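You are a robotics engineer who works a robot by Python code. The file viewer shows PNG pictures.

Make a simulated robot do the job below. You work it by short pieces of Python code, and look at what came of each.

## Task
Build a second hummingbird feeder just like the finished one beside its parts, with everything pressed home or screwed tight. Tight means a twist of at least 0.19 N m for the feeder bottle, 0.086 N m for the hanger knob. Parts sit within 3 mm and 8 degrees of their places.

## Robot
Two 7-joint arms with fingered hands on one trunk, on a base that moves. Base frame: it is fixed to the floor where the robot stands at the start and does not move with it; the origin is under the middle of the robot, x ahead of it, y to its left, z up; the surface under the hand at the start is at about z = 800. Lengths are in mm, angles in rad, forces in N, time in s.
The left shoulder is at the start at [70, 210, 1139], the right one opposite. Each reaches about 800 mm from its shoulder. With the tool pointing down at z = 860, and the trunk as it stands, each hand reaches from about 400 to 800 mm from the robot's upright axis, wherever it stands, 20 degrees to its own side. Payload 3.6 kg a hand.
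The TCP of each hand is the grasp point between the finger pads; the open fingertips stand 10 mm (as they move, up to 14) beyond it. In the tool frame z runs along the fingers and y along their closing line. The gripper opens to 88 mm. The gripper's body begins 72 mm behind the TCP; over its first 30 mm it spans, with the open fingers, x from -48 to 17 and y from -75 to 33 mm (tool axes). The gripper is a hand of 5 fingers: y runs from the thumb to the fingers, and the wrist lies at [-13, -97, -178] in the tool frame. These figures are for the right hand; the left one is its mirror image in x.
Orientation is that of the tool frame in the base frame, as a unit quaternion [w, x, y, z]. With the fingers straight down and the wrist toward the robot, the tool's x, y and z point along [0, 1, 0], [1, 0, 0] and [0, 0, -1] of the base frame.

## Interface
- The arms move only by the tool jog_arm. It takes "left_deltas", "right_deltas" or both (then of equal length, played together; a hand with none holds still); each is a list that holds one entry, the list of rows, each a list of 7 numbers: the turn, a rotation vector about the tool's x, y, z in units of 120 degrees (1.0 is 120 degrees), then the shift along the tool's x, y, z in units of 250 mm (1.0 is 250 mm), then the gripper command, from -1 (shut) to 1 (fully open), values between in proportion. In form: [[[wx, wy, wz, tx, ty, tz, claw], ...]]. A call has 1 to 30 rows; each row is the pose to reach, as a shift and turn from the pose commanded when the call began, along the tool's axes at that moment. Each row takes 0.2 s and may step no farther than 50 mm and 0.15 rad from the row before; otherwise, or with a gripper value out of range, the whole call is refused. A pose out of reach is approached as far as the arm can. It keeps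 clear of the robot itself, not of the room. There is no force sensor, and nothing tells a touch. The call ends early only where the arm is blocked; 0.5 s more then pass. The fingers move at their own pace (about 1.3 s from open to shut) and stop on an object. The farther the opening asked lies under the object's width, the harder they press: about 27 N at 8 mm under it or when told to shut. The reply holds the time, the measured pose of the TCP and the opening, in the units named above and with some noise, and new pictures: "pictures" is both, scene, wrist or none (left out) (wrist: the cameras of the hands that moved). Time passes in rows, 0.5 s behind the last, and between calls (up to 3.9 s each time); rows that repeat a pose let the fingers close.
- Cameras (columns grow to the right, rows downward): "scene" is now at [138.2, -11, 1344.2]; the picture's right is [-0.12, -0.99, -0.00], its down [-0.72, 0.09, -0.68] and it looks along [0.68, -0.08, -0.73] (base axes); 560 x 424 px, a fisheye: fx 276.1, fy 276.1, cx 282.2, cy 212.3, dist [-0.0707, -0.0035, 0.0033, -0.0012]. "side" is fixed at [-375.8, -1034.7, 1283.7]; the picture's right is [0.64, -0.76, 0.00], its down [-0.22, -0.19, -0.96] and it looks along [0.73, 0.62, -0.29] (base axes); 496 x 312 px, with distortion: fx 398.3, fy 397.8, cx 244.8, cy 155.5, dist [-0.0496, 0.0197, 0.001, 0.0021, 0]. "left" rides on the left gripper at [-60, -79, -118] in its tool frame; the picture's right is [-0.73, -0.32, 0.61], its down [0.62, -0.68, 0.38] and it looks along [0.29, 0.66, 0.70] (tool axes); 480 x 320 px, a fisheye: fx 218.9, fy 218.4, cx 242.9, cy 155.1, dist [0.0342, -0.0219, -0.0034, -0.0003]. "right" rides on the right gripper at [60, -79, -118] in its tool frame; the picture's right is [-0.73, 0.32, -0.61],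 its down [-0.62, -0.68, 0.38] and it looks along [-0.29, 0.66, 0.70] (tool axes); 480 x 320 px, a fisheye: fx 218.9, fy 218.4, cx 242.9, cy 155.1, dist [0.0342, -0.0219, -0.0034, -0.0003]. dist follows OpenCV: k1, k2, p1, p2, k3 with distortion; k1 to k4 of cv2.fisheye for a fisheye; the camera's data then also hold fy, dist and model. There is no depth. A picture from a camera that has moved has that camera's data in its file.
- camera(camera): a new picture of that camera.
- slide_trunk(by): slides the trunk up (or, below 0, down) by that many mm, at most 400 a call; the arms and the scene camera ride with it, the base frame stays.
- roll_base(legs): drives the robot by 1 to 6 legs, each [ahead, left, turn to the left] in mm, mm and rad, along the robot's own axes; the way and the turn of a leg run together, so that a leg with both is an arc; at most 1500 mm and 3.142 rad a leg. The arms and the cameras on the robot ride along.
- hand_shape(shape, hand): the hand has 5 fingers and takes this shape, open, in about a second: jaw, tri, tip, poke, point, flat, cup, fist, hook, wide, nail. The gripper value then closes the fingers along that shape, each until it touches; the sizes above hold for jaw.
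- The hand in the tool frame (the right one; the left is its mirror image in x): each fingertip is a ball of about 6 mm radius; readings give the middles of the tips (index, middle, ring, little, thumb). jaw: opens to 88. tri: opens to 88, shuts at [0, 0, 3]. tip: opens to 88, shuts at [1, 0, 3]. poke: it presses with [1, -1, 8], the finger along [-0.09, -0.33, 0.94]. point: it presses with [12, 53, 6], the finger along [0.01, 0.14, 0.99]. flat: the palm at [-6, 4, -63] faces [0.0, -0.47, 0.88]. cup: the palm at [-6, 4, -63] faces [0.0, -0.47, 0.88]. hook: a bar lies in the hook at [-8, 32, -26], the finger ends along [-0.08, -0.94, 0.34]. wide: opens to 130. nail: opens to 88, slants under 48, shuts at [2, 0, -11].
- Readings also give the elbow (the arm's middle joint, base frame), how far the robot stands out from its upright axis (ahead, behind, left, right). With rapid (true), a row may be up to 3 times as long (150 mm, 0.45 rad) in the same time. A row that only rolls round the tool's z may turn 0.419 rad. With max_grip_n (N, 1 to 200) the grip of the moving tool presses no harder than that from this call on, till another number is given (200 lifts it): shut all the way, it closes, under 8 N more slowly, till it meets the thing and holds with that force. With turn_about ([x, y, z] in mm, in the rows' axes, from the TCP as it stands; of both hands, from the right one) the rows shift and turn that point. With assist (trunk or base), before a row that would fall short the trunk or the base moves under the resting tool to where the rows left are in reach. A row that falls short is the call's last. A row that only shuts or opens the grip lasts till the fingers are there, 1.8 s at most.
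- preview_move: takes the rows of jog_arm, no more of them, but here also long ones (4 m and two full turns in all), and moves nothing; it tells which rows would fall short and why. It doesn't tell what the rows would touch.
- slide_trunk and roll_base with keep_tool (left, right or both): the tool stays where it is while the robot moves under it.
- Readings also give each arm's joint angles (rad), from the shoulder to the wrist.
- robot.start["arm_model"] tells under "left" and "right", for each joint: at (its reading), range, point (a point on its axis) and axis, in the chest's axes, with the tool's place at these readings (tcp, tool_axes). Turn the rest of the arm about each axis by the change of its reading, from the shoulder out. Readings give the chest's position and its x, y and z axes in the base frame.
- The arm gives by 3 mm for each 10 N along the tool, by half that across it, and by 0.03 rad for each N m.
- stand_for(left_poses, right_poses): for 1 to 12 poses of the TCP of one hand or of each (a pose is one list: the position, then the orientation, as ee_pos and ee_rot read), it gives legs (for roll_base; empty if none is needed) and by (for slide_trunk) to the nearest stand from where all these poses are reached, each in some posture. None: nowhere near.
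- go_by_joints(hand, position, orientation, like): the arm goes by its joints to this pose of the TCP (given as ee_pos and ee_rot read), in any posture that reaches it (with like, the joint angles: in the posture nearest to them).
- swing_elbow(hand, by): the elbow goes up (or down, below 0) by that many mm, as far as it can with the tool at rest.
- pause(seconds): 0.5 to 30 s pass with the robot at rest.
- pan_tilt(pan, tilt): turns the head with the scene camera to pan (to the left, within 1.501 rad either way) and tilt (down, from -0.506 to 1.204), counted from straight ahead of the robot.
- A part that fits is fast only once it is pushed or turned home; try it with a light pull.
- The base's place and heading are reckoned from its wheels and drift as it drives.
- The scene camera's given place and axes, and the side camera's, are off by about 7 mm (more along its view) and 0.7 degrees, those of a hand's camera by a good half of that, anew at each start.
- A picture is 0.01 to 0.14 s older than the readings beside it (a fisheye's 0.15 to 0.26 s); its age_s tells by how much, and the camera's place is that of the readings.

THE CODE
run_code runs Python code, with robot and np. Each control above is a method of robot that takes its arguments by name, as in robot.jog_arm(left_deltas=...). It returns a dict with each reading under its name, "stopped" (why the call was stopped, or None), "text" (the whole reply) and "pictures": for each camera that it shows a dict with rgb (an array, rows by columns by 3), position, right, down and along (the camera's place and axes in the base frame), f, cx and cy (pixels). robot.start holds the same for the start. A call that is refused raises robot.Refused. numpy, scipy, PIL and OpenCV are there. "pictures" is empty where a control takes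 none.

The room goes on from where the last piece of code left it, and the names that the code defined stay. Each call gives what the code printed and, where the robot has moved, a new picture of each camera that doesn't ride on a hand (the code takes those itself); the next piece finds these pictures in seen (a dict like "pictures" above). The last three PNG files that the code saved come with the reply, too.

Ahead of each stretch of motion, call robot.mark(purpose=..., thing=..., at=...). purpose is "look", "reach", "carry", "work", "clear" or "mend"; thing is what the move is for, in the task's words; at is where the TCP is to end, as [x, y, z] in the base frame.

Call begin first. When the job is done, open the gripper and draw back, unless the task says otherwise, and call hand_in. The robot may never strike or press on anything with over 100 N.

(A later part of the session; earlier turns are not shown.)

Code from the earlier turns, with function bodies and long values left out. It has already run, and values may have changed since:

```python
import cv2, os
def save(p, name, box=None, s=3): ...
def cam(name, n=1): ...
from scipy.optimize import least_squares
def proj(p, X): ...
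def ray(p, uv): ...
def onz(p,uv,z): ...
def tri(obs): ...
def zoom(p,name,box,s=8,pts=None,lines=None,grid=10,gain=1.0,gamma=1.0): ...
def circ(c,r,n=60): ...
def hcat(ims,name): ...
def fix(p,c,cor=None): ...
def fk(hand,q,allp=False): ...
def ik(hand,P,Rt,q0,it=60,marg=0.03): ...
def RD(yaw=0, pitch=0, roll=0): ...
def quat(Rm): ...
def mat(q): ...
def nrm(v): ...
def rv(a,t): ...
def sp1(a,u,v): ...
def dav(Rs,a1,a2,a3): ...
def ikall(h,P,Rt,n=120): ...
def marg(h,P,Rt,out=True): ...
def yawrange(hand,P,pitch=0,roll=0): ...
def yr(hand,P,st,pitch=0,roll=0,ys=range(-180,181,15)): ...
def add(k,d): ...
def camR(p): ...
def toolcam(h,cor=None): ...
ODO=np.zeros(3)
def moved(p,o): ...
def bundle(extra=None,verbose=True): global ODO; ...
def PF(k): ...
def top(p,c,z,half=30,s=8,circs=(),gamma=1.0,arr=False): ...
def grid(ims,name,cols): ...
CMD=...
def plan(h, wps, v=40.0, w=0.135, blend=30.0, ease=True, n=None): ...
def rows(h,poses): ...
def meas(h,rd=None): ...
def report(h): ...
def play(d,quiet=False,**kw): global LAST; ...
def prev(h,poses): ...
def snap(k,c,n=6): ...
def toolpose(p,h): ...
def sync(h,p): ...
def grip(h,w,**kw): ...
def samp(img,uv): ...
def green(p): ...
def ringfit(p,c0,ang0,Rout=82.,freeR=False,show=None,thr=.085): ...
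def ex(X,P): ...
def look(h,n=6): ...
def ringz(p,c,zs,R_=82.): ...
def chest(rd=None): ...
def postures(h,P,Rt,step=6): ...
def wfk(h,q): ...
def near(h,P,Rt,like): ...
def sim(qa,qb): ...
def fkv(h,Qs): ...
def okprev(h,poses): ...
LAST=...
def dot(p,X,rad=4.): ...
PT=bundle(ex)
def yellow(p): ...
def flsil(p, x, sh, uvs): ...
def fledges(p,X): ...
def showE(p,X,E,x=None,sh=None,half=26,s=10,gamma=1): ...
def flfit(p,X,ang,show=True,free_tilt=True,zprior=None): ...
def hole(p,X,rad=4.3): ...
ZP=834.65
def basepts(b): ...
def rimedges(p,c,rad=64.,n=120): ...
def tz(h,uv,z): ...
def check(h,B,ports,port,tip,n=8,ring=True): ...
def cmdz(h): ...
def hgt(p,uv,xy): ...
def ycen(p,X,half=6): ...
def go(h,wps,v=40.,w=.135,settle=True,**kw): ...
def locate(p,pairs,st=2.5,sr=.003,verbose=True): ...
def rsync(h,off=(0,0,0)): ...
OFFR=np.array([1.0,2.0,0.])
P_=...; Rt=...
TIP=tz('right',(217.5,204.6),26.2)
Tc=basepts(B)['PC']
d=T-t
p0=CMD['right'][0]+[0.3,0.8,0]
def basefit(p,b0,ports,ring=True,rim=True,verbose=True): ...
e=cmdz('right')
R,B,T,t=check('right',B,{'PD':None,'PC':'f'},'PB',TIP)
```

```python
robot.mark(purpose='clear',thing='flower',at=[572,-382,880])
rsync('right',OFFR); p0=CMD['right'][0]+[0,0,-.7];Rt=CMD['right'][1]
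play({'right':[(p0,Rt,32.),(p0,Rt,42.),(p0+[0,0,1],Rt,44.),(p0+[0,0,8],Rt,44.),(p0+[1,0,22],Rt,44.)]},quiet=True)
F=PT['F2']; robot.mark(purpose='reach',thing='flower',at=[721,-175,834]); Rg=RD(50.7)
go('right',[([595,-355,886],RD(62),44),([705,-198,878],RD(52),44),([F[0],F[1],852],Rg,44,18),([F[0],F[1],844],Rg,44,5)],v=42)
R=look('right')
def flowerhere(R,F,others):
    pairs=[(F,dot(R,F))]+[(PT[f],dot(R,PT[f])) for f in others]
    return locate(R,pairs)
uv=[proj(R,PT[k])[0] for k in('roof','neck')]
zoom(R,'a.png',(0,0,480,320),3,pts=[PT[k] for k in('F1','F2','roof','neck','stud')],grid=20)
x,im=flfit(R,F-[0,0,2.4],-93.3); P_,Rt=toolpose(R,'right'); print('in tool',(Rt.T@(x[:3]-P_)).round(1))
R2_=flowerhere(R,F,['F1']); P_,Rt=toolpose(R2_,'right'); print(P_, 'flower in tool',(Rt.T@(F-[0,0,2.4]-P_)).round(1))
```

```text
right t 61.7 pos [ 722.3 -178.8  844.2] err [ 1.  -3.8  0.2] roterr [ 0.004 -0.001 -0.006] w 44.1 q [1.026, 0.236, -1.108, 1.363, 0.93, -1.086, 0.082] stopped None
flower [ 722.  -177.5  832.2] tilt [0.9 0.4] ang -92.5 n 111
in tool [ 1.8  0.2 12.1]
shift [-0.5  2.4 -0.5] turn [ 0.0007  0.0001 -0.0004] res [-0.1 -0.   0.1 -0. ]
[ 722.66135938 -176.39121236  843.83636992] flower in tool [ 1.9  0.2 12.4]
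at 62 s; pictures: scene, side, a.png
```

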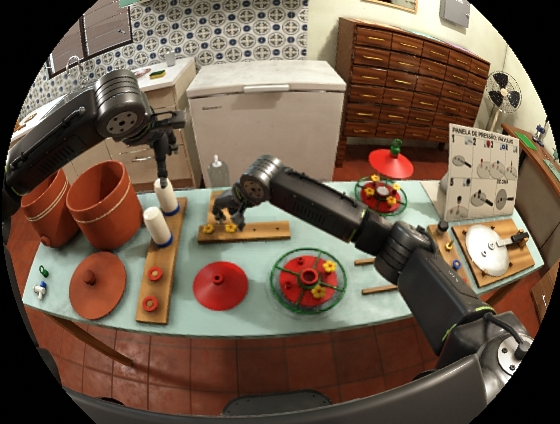

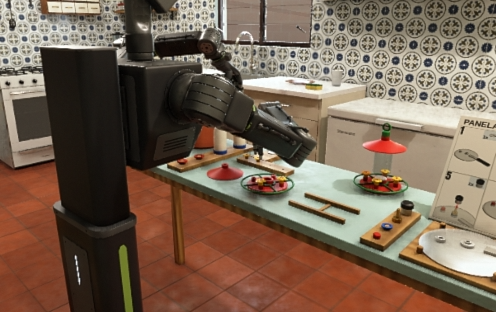

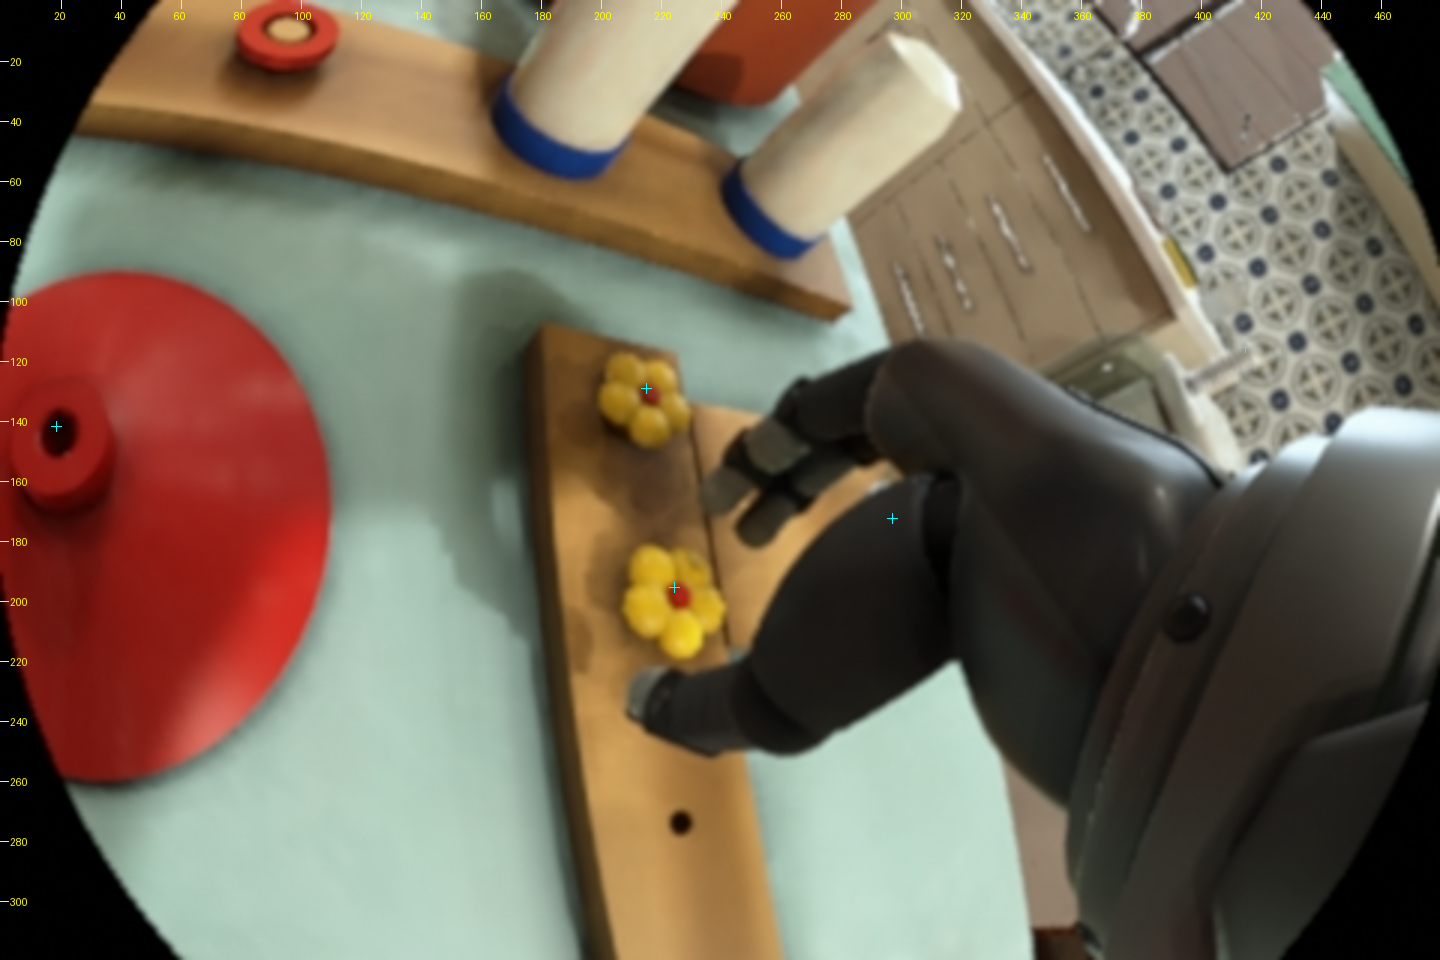

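```python
print('board top',hgt(R2_,hole(R2_,np.r_[PT['F3'][:2],817.5]),PT['F3']).round(1),'dot',F[2])
fin=Rt.T@(F-[0,0,2.4]-P_); p0=CMD['right'][0]+Rt@(fin-[0,0,2.7]); Rg=CMD['right'][1]
pl=plan('right',[(p0,Rg,38,4)])
play({'right':pl+[(p0,Rg,34.),(p0,Rg,0.),(p0,Rg,0.),(p0,Rg,0.)]},max_grip_n=25)
print(LAST['right_fingertips'])
R=look('right'); print(dot(R,toolpose(R,'right')[0]))
if 17<LAST['right_grip_width']<24.5:
    robot.mark(purpose='carry',thing='flower',at=[606,-329,851])
    rsync('right',OFFR); p0=CMD['right'][0]
    B=np.array([559.8,-338.8,ZP,np.radians(13.3)]); Rg=RD(66.3); T=basepts(B)['PA']
    go('right',[(p0+[0,0,14],None,0,8),(p0+[-5,-5,44],None,0,20),([625,-305,882],RD(64),0),(T+[0,0,15]-Rg@TIP,Rg,0,15),(T+[0,0,10]-Rg@TIP,Rg,0,4)],v=36)
    R=look('right',10); P_,Rt=toolpose(R,'right'); print(P_,P_+Rt@TIP, dot(R,P_))
    pp=list(basepts(B).values())
    zoom(R,'b.png',(40,80,300,320),5,pts=pp,grid=20,gamma=.8)
    zoom(R,'a.png',(185,170,260,235),14,gamma=.8,pts=pp+[P_+Rt@TIP],grid=5)
```

```text
board top [ 718.1 -233.   818. ] dot 833.8309085842193
right t 64.5 pos [ 721.6 -177.6  834.4] err [ 1.6 -3.9  0.1] roterr [ 0.004 -0.001 -0.006] w 21.7 q [1.012, 0.23, -1.115, 1.353, 0.918, -1.07, 0.08] stopped None
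[[7.2, 17.0, 2.5], [-7.3, 18.7, 3.1], [-20.7, -6.1, -50.8], [-29.7, -6.4, -55.8], [-0.2, -16.4, 2.7]]
[235.99921598 195.93081392]
right t 68.2 pos [ 601.8 -329.2  869.8] err [-4.  -1.6 -1. ] roterr [-0.002  0.    -0.004] w 21.2 q [0.852, 0.829, -0.983, 2.005, 1.255, -1.133, -0.176] stopped None
[ 603.30418804 -326.26618569  870.98943242] [ 604.17644228 -326.38372566  844.79219589] [235.96725659 197.10655375]
at 68 s; pictures: scene, side, b.png, a.png
```

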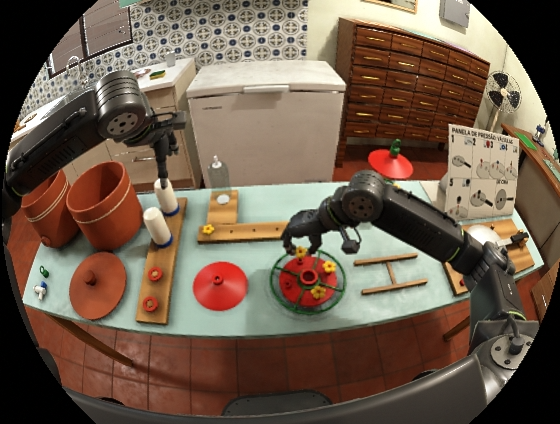

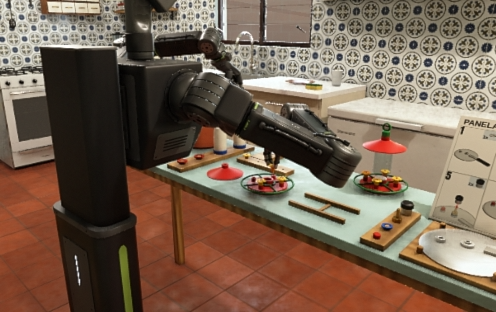

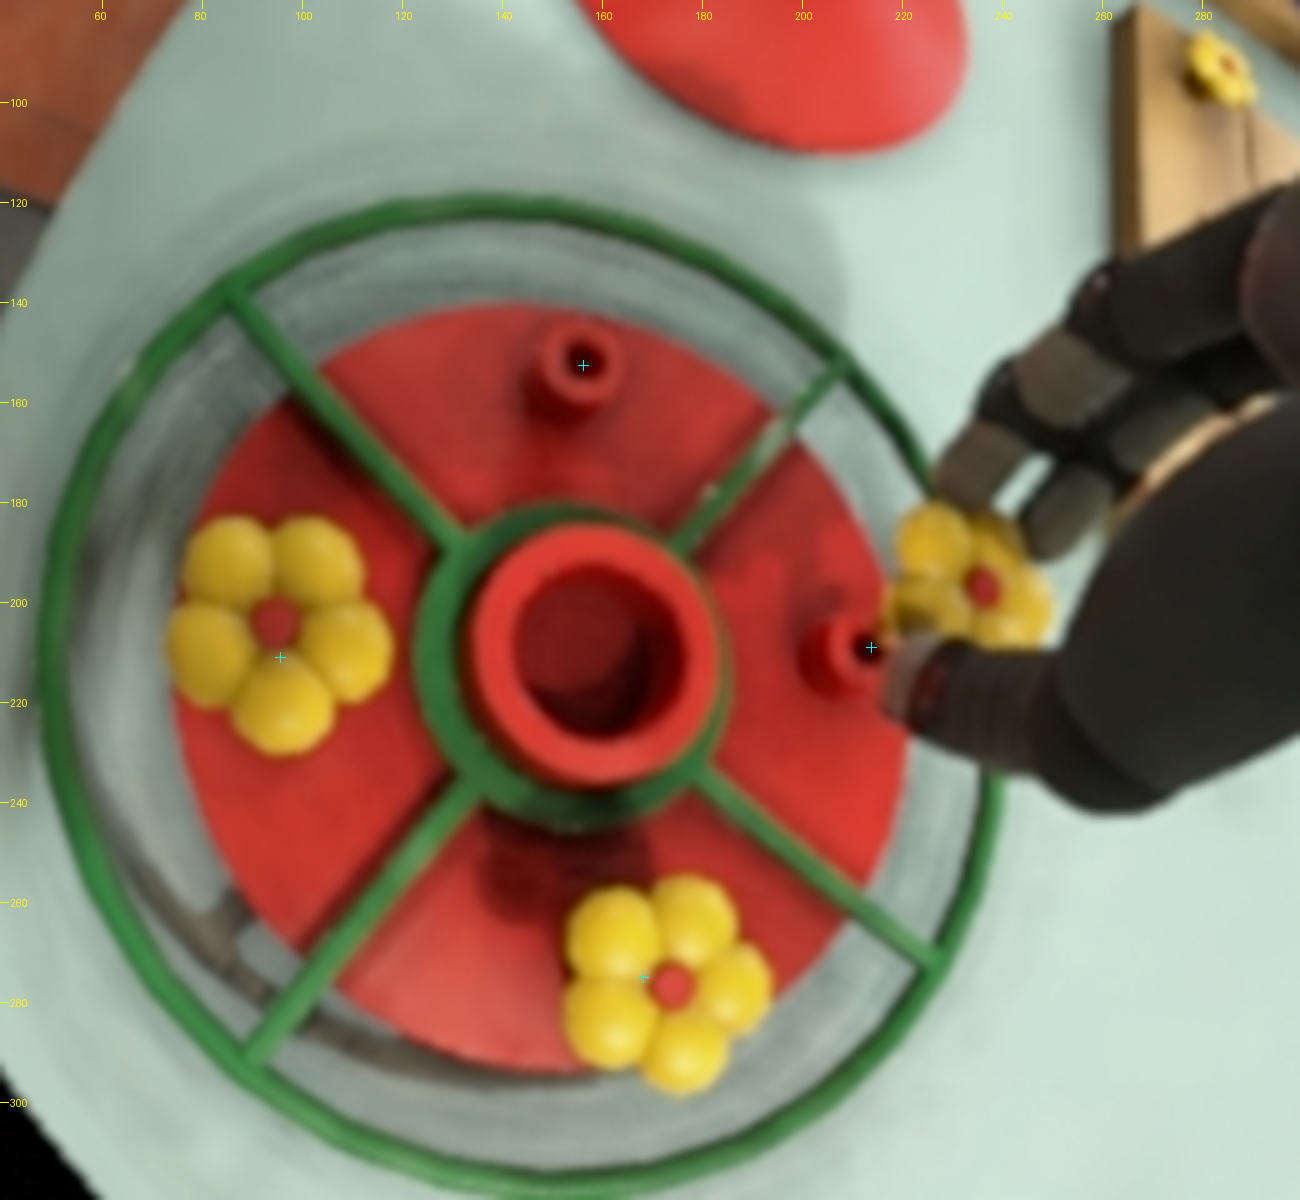

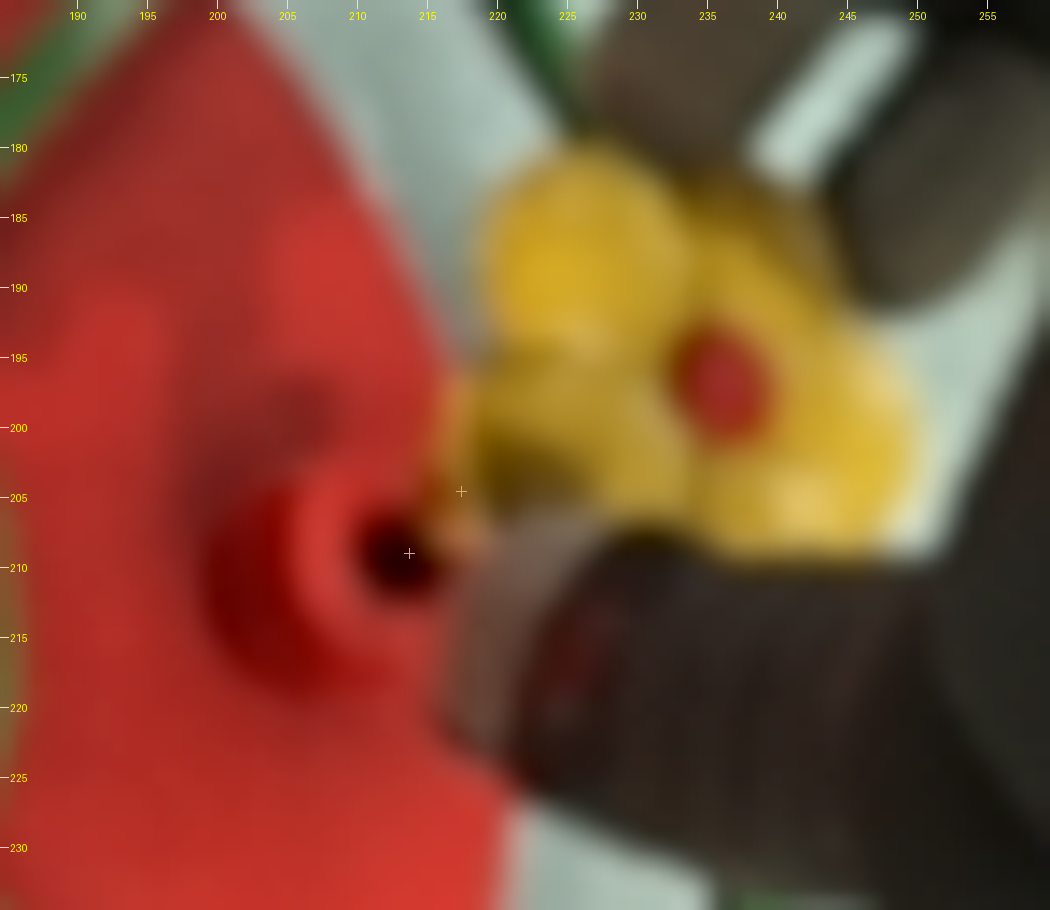

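```python
TIP=tz('right',(217.2,205.5),27.3); print(TIP,tz('right',(236.0,197.1),-.7))
PO={'PD':None,'PC':'f','PB':'f'}
B,obs=basefit(R,B,{**PO,'PA':None}); T=basepts(B)['PA']; t=P_+Rt@TIP; print('port - tip',(T-t).round(1))
for k in('PC','PB'):
    Tc=basepts(B)[k]; x,im=flfit(R,Tc+[0,0,14],-76); print(k,'over port',(x[:3]+[0,0,2.4]-Tc).round(1))
d=T-t
go('right',[(CMD['right'][0]+[d[0],d[1],d[2]*.5],None,0,4),(CMD['right'][0]+[d[0],d[1],d[2]+1.5],None,0,2)])
R,B,T,t=check('right',B,PO,'PA',TIP)
```

```text
[-1.30757429e+00 -2.14303197e-02  2.73000000e+01] [-0.38873915 -0.3831159  -0.7       ]
ring c [ 558.7 -338.   823.4] tilt [-0.1 -0. ] ang 58.1 R 82.9 n 106 rms 0.21
base [ 558.9 -338.3  834.6] ang 12.2 sd [0.15 0.14 0.29] rim n 79 cost 10.4 res [-0.   0.2  0.2  0.  -0.3 -0.4 -0.2 -0.1]
port - tip [ 1.3 -1.3 -9.1]
flower [ 512.  -349.   849.9] tilt [ 6.7 -3.6] ang -73.8 n 120
PC over port [ 0.1 -0.5 17.6]
flower [ 568.5 -385.2  850.7] tilt [0.9 0.9] ang -72.0 n 119
PB over port [-0.6  0.1 18.4]
right t 69.3 pos [ 604.  -329.9  862. ] err [-3.1 -1.  -1.3] roterr [-0.002  0.    -0.004] w 21.2 q [0.838, 0.827, -0.988, 1.99, 1.248, -1.117, -0.192] stopped None
ring c [ 557.9 -340.4  822.3] tilt [-0.   0.1] ang 58.1 R 82.9 n 105 rms 0.2
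base [ 558.2 -340.4  833.4] ang 12.7 sd [0.1  0.15 0.26] rim n 80 cost 16.8 res [ 0.   0.1  0.  -0.1  0.1 -0.9]
port [ 605.1 -329.9  833.4] tip [ 605.5 -329.1  835.2] port - tip [-0.4 -0.8 -1.8] dot [236.  197.1]
at 69 s; pictures: scene, side, a.png
```

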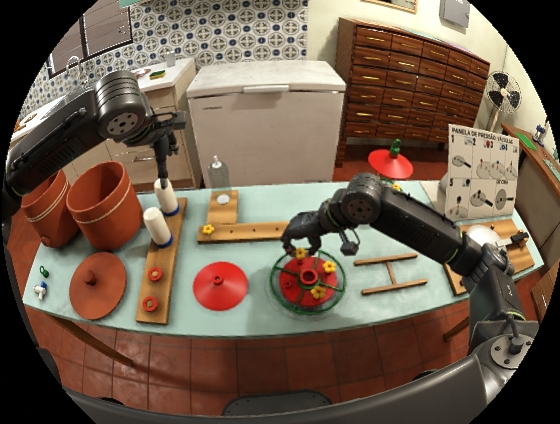

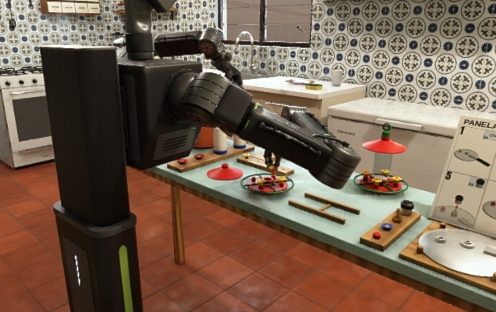

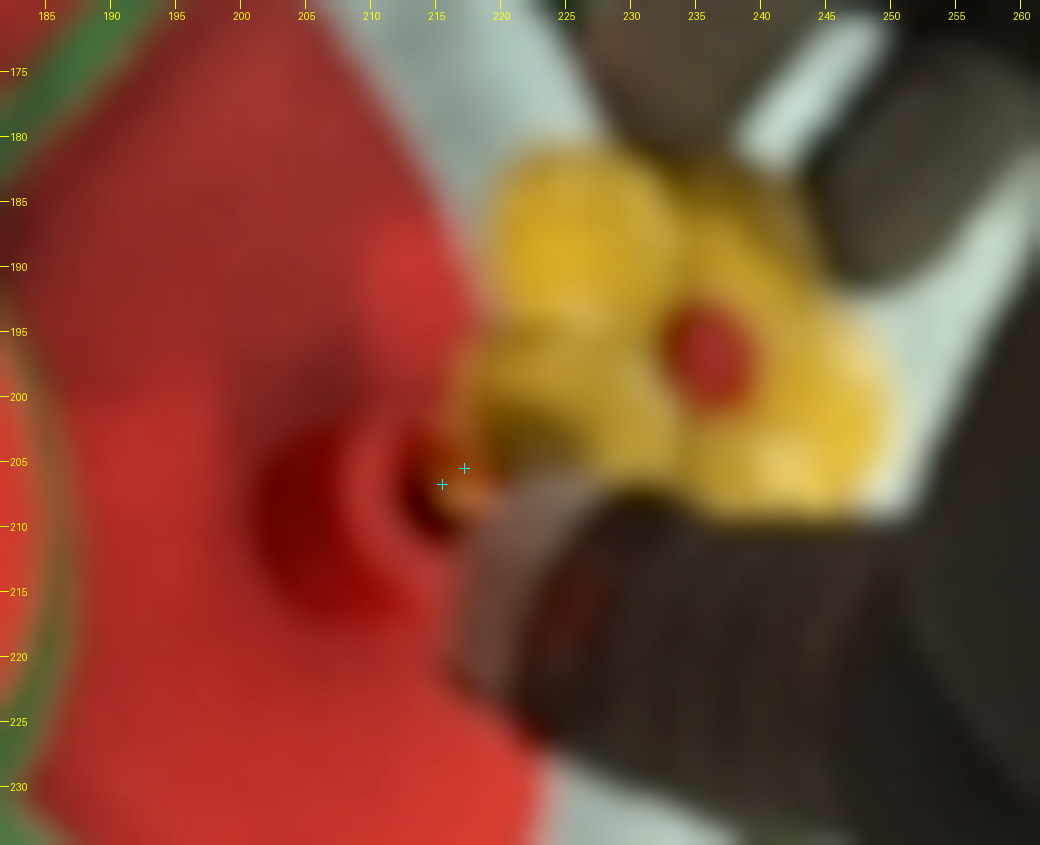

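```python
robot.mark(purpose='work',thing='flower',at=[605,-329,848])
p0=CMD['right'][0]+[-0.3,-0.5,0]; Rg=RD(63)
go('right',[(p0+[0,0,-2],None,0,2),(p0+[0,0,-13],Rg,0,3.5)])
print('cmd - measured',cmdz('right'))
R,B,T,t=check('right',B,PO,'PA',TIP);print('dot over port',(hgt(R,dot(R,T+[0,0,16]),T)-T).round(1))
if (T-t)[2]>8 and np.hypot(*(T-t)[:2])<3:
    go('right',[(CMD['right'][0]+[0,0,-8.5],None,0,2.5)])
    e=cmdz('right');print('cmd - measured',e)
    R,B,T,t=check('right',B,PO,'PA',TIP);print('dot over port',(hgt(R,dot(R,T+[0,0,16]),T)-T).round(1))
```

```text
right t 71.2 pos [ 602.9 -330.3  851.2] err [-3.9 -0.9  0.9] roterr [ 0.003 -0.005 -0.005] w 22.3 q [0.805, 0.829, -0.995, 2.0, 1.176, -1.087, -0.122] stopped None
cmd - measured [ 1.   0.5 -1.5]
ring c [ 559.7 -338.7  823.1] tilt [-0.1  0.2] ang 58.0 R 82.9 n 98 rms 0.21
base [ 559.9 -338.9  833.8] ang 12.6 sd [0.13 0.17 0.26] rim n 81 cost 18.7 res [-0.4  0.6  0.1 -0.  -0.1 -0.7]
port [ 606.8 -328.4  833.8] tip [ 606.7 -328.4  823.3] port - tip [ 0.1 -0.  10.5] dot [237.  198.2]
dot over port [ 0.2 -0.4 16.8]
right t 72.5 pos [ 603.8 -329.4  848.7] err [-3.   0.   6.9] roterr [ 0.004 -0.007 -0.008] w 20.5 q [0.799, 0.827, -0.997, 1.993, 1.171, -1.079, -0.127] stopped None
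cmd - measured [-0.1 -0.9 -7.7]
ring c [ 560.4 -338.7  823.5] tilt [-0.2  0.4] ang 58.3 R 82.9 n 98 rms 0.18
base [ 560.6 -338.9  834.3] ang 12.6 sd [0.11 0.15 0.25] rim n 78 cost 17.9 res [-0.1  0.7  0.1  0.  -0.5 -0.4]
port [ 607.5 -328.4  834.3] tip [ 607.7 -327.9  821.8] port - tip [-0.2 -0.5 12.4] dot [238.1 197.5]
dot over port [-0.   0.1 16.6]
at 73 s; pictures: scene, side, a.png
```

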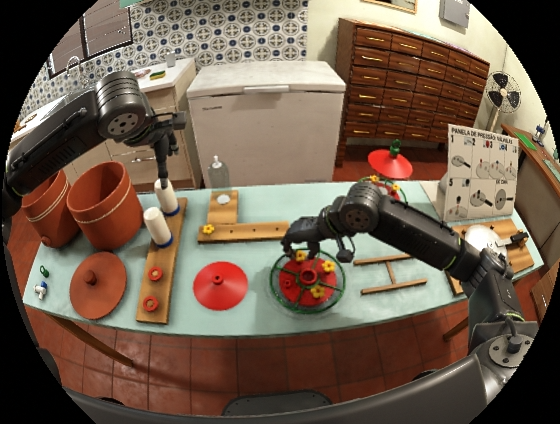

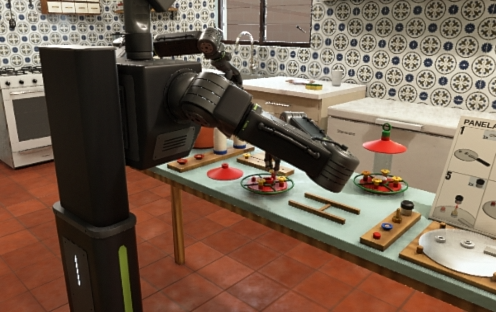

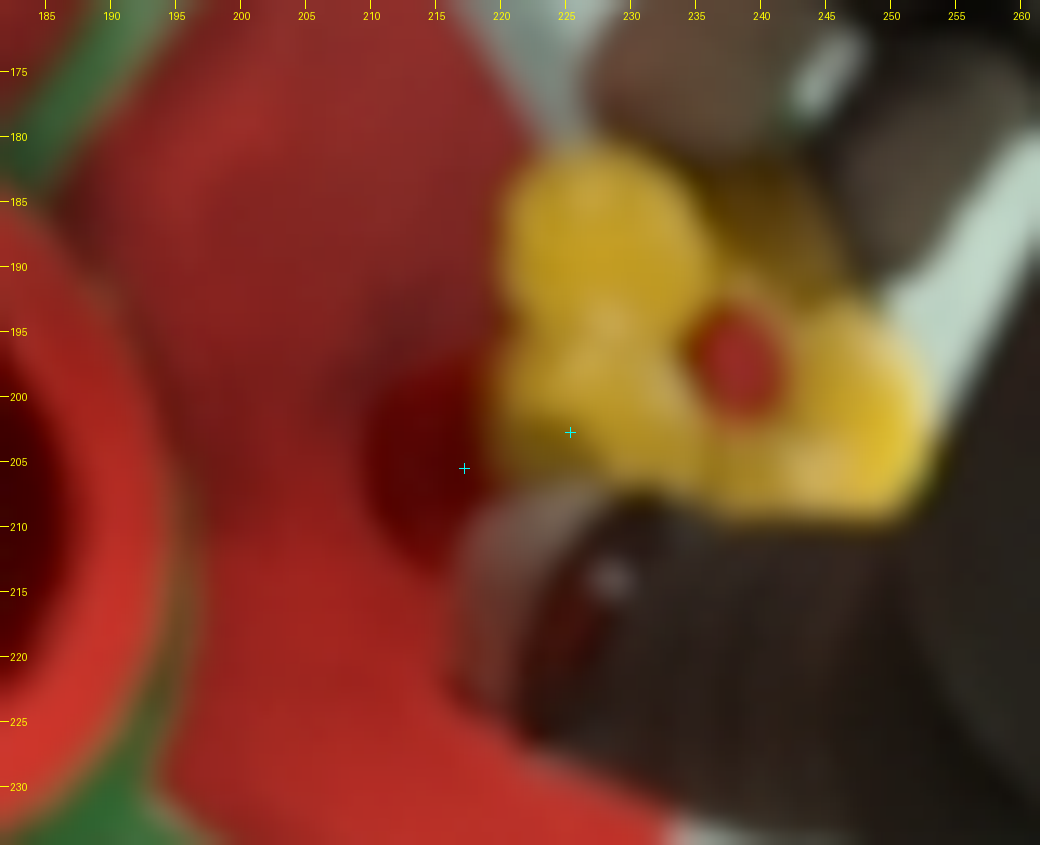

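```python
go('right',[(CMD['right'][0]-e*[.5,.5,1]+[0,0,4.0],None,0,4)])
print('cmd - measured',cmdz('right'))
R,B,T,t=check('right',B,PO,'PA',TIP);print('dot over port',(hgt(R,dot(R,T+[0,0,16]),T)-T).round(1))
os.rename('a.png','b.png')
robot.mark(purpose='clear',thing='flower',at=[608,-325,880])
rsync('right',OFFR); p0=CMD['right'][0].copy();p0[2]=850.3;Rt=CMD['right'][1]
play({'right':[(p0,Rt,0.),(p0,Rt,32.),(p0,Rt,42.),(p0+[0,0,1],Rt,44.),(p0+[0,0,8],Rt,44.),(p0+[1,0,22],Rt,44.)]},quiet=True)
F=PT['F1']; robot.mark(purpose='reach',thing='flower',at=[725,-117,834]); Rg=RD(50.7)
go('right',[([625,-295,884],RD(60),44),([708,-140,876],RD(52),44),([F[0],F[1],852],Rg,44,18),([F[0],F[1],844],Rg,44,5)],v=42)
R=look('right')
zoom(R,'a.png',(0,0,480,320),3,pts=[PT[k] for k in('F1','roof','neck','stud')],grid=20)
x,im=flfit(R,F-[0,0,2.4],-93.3); P_,Rt=toolpose(R,'right'); print('in tool',(Rt.T@(x[:3]-P_)).round(1))
H2=np.r_[PT['F2'][:2],818.0]
R2_=locate(R,[(F,dot(R,F)),(H2,hole(R,H2))]); P_,Rt=toolpose(R2_,'right'); print(P_, 'flower in tool',(Rt.T@(F-[0,0,2.4]-P_)).round(1))
```

```text
right t 73.7 pos [ 603.1 -329.2  853. ] err [-3.8 -0.2 -0.5] roterr [-0.    -0.002 -0.005] w 20.2 q [0.808, 0.827, -0.991, 2.002, 1.178, -1.093, -0.119] stopped None
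cmd - measured [ 0.6 -0.3  0.1]
ring c [ 560.1 -337.9  824.6] tilt [-0.9 -1. ] ang 57.5 R 82.9 n 98 rms 0.19
base [ 560.8 -338.3  835.3] ang 12.7 sd [0.17 0.12 0.25] rim n 80 cost 22.5 res [0.1 0.3 1.7 2.3 1.6 0.1]
port [ 607.7 -327.8  835.3] tip [ 606.9 -327.5  825.5] port - tip [ 0.9 -0.2  9.7] dot [236.9 198.1]
dot over port [-0.1  0.2 16.7]
right t 79.1 pos [ 726.7 -118.2  843.8] err [ 2.  -1.2 -0.2] roterr [ 0.001  0.002 -0.006] w 43.4 q [1.052, 0.049, -1.114, 1.18, 0.871, -1.072, 0.089] stopped None
flower [ 723.8 -118.1  831.1] tilt [1.8 1.4] ang -93.3 n 108
in tool [ 2.4 -2.3 12.3]
shift [-0.1  0.8  2. ] turn [ 0.0006 -0.     -0.0007] res [ 0.1 -0.  -0.1  0. ]
[ 727.11335778 -117.05874818  845.4432343 ] flower in tool [ 1.9 -1.5 14. ]
at 79 s; pictures: scene, side, b.png, a.png
```

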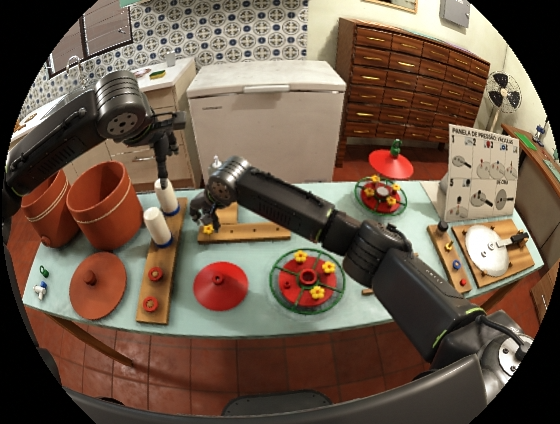

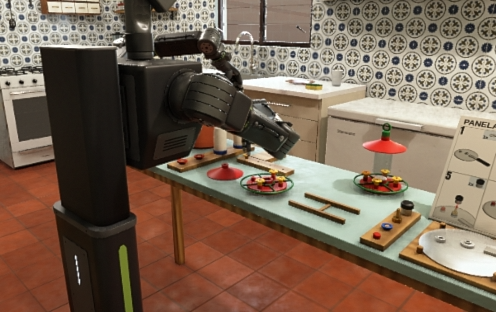

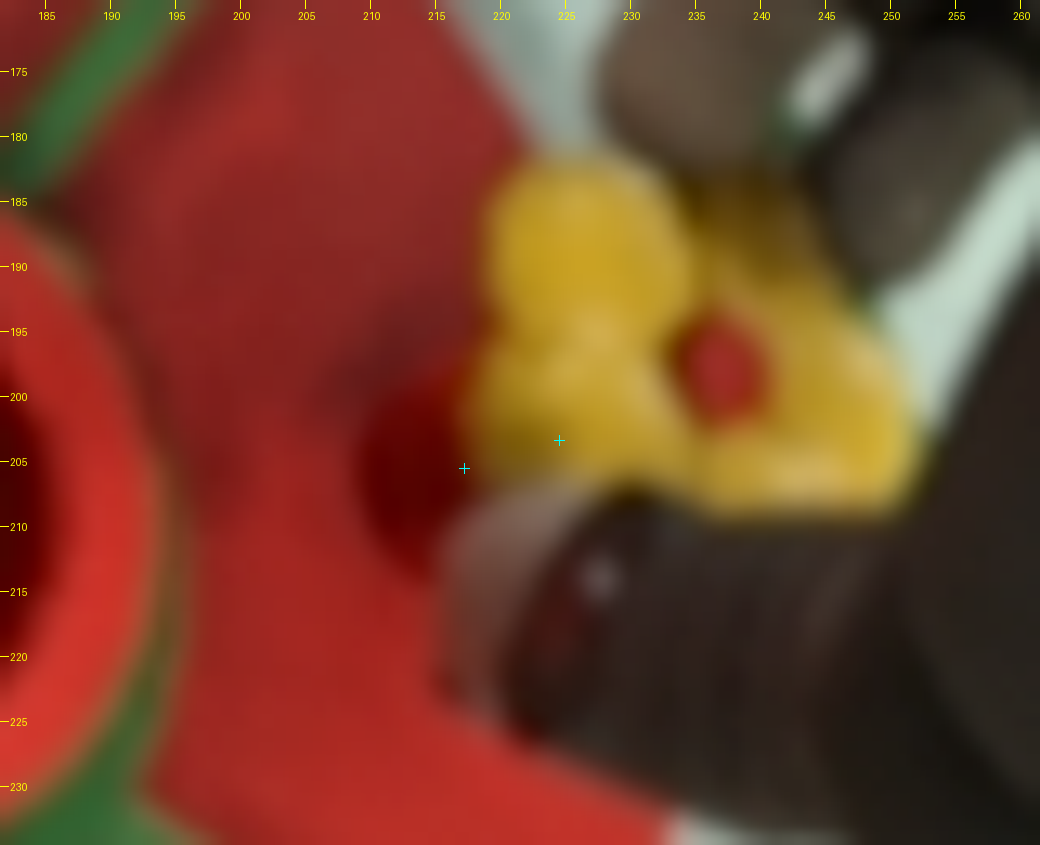

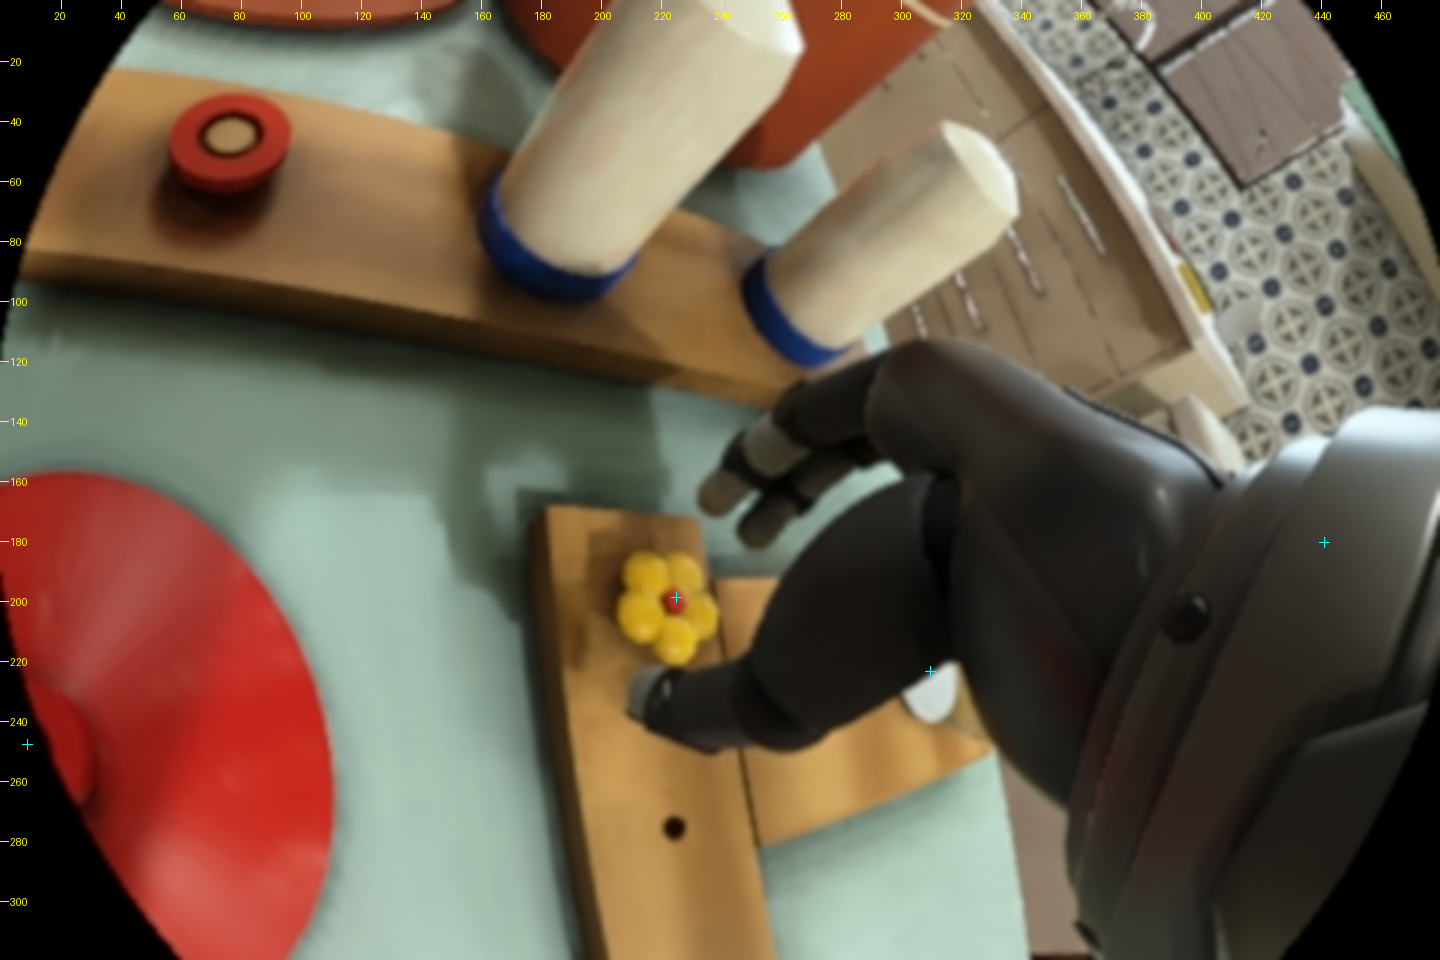

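```python
fin=np.array([2.1,-1.9,12.6]); p0=CMD['right'][0]+Rt@(fin-[0,0,2.7]); Rg=CMD['right'][1]
pl=plan('right',[(p0,Rg,38,4)])
play({'right':pl+[(p0,Rg,34.),(p0,Rg,0.),(p0,Rg,0.),(p0,Rg,0.)]},max_grip_n=22)
print(LAST['right_fingertips'])
R=look('right'); print(dot(R,toolpose(R,'right')[0]))
S=look('scene',10)
B=np.array([559.8,-338.8,ZP,np.radians(12.6)])
if 17<LAST['right_grip_width']<24.5:
    robot.mark(purpose='carry',thing='flower',at=[549,-292,851])
    rsync('right',OFFR); p0=CMD['right'][0]
    Rg=RD(62.5); T=basepts(B)['PD']+[2,-1,0]
    go('right',[(p0+[0,0,14],None,0,8),(p0+[-5,-5,46],None,0,20),([565,-270,884],RD(61),0),(T+[0,0,15]-Rg@TIP,Rg,0,15),(T+[0,0,10]-Rg@TIP,Rg,0,4)],v=36)
    R=look('right',10); P_,Rt=toolpose(R,'right'); print(P_,P_+Rt@TIP, dot(R,P_))
    pp=list(basepts(B).values())
    zoom(R,'b.png',(100,100,340,320),5,pts=pp,grid=20,gamma=.8)
    zoom(R,'a.png',(185,170,260,235),14,gamma=.8,pts=pp+[P_+Rt@TIP],grid=5)
```

```text
right t 82.6 pos [ 723.2 -119.3  834.3] err [ 1.3 -2.1  0.2] roterr [ 0.003  0.001 -0.006] w 19.4 q [1.045, 0.063, -1.141, 1.189, 0.873, -1.045, 0.105] stopped None
[[6.4, 16.4, 2.6], [-8.2, 17.4, 2.2], [-20.7, -6.5, -54.2], [-31.1, -6.4, -58.0], [0.8, -16.6, 2.3]]
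[236.84610237 197.71240007]
right t 86.6 pos [ 547.5 -294.1  871.1] err [-2.7 -1.9 -0.9] roterr [ 0.     0.002 -0.005] w 18.6 q [0.874, 0.838, -1.105, 2.227, 1.058, -1.133, 0.168] stopped None
[ 549.12482548 -292.88665706  872.9105711 ] [ 550.32328163 -293.46003522  845.6115757 ] [236.51825259 198.2371204 ]
at 87 s; pictures: scene, side, b.png, a.png
```

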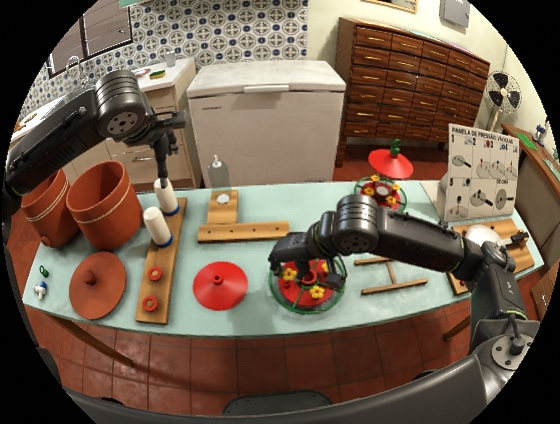

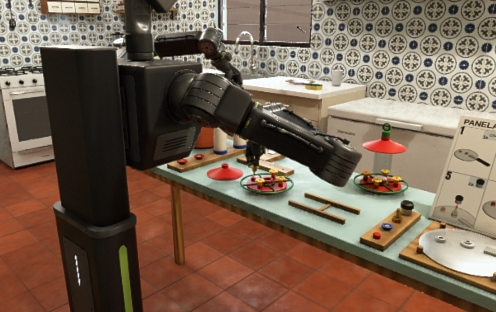

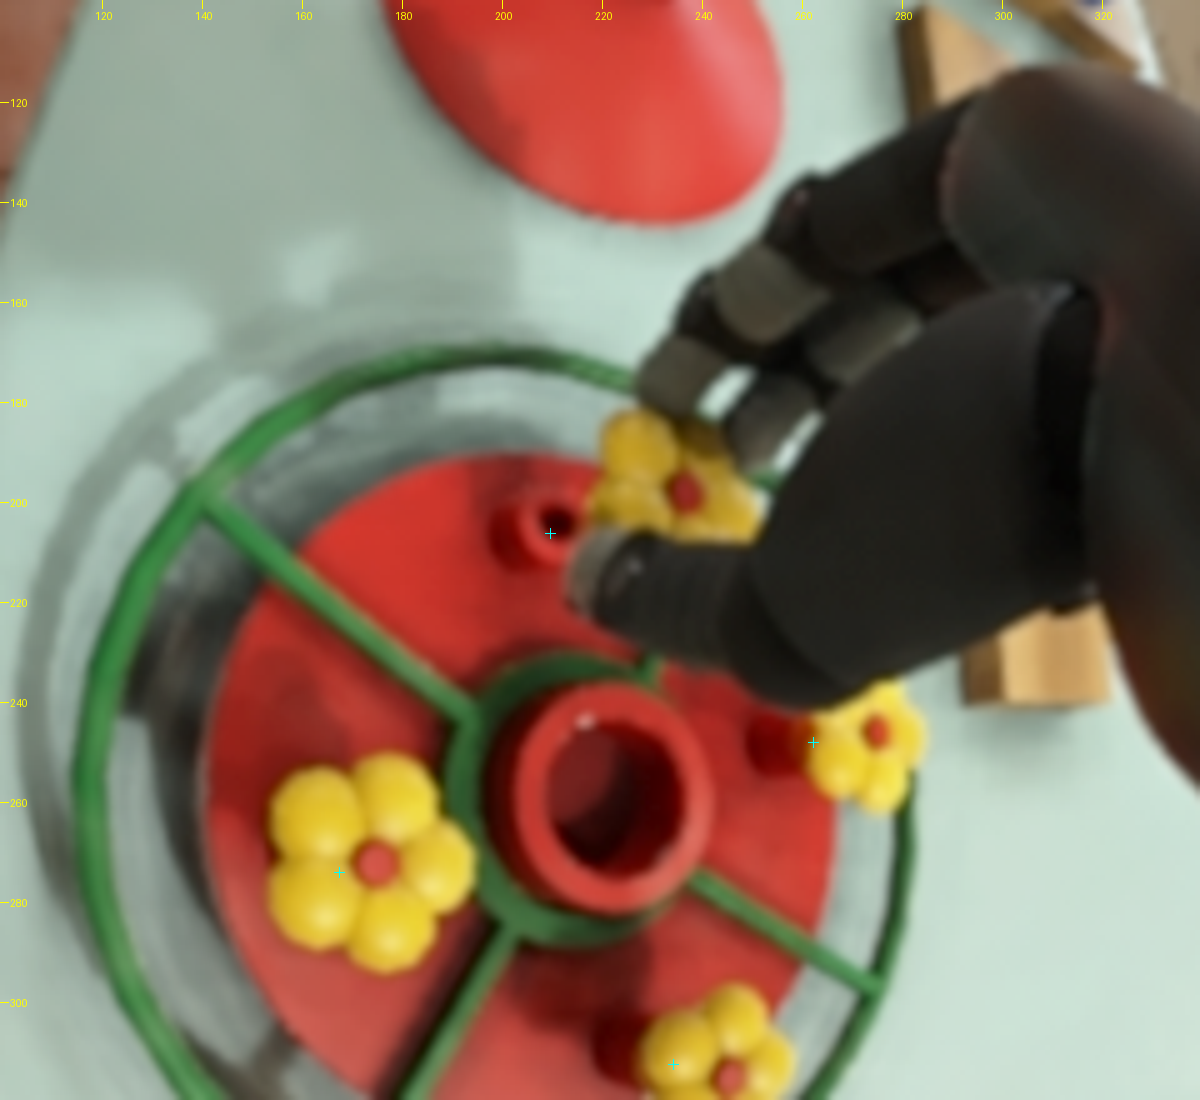

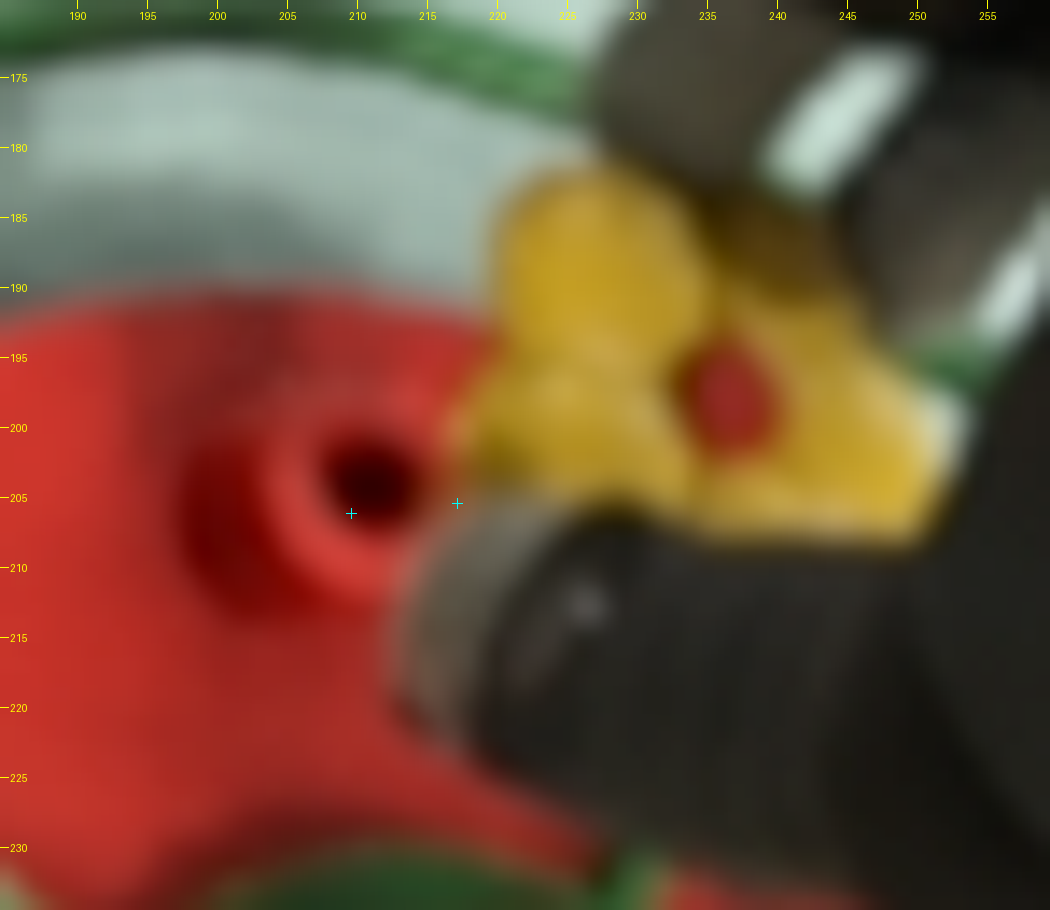

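```python
TIP=tz('right',(216.8,206.0),27.3); print(TIP,tz('right',(236.5,198.2),-.7))
PO={'PA':'f','PC':'f','PB':'f'}
B,obs=basefit(R,B,{**PO,'PD':(211,204)}); T=basepts(B)['PD']; t=P_+Rt@TIP; print('port - tip',(T-t).round(1))
d=T-t
go('right',[(CMD['right'][0]+[d[0],d[1],d[2]*.5],None,0,4),(CMD['right'][0]+[d[0],d[1],d[2]+2.5],None,0,2)])
R,B,T,t=check('right',B,PO,'PD',TIP)
S=look('scene',12);D=moved(look('side',12),ODO)
P_,Rt=toolpose(R,'right');ax=[P_+Rt@[-.5,-.5,-.7],t,T]
hcat([zoom(S,None,(268,255,308,295),17,pts=ax,grid=5),zoom(D,None,(238,160,273,190),22,pts=ax,grid=5)],'b.png')
```

```text
[-1.18091779 -0.62301143 27.3       ] [-1.11166478 -0.88381347 -0.7       ]
ring c [ 559.9 -337.4  824.2] tilt [0.3 0.1] ang 56.9 R 82.9 n 67 rms 0.23
base [ 559.4 -337.3  835.4] ang 11.2 sd [0.21 0.12 0.29] rim n 35 cost 24.1 res [-0.4  0.1 -0.  -0.  -0.  -0.4 -0.3  0.2]
port - tip [  0.2   3.9 -10.2]
right t 87.7 pos [ 548.7 -290.3  862.7] err [-1.6 -1.9 -1.5] roterr [ 0.     0.002 -0.005] w 18.6 q [0.86, 0.824, -1.115, 2.215, 1.033, -1.122, 0.169] stopped None
ring c [ 559.9 -339.5  824. ] tilt [0.4 0.2] ang 56.8 R 82.9 n 64 rms 0.4
base [ 559.5 -339.2  834.7] ang 11.2 sd [0.23 0.12 0.29] rim n 34 cost 21.1 res [-0.6 -0.1 -0.1 -0.  -0.8  2.7]
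port [ 550.2 -292.   834.7] tip [ 550.5 -291.   837.9] port - tip [-0.4 -1.  -3.2] dot [236.7 198.5]
at 88 s; pictures: scene, side, a.png, b.png
```

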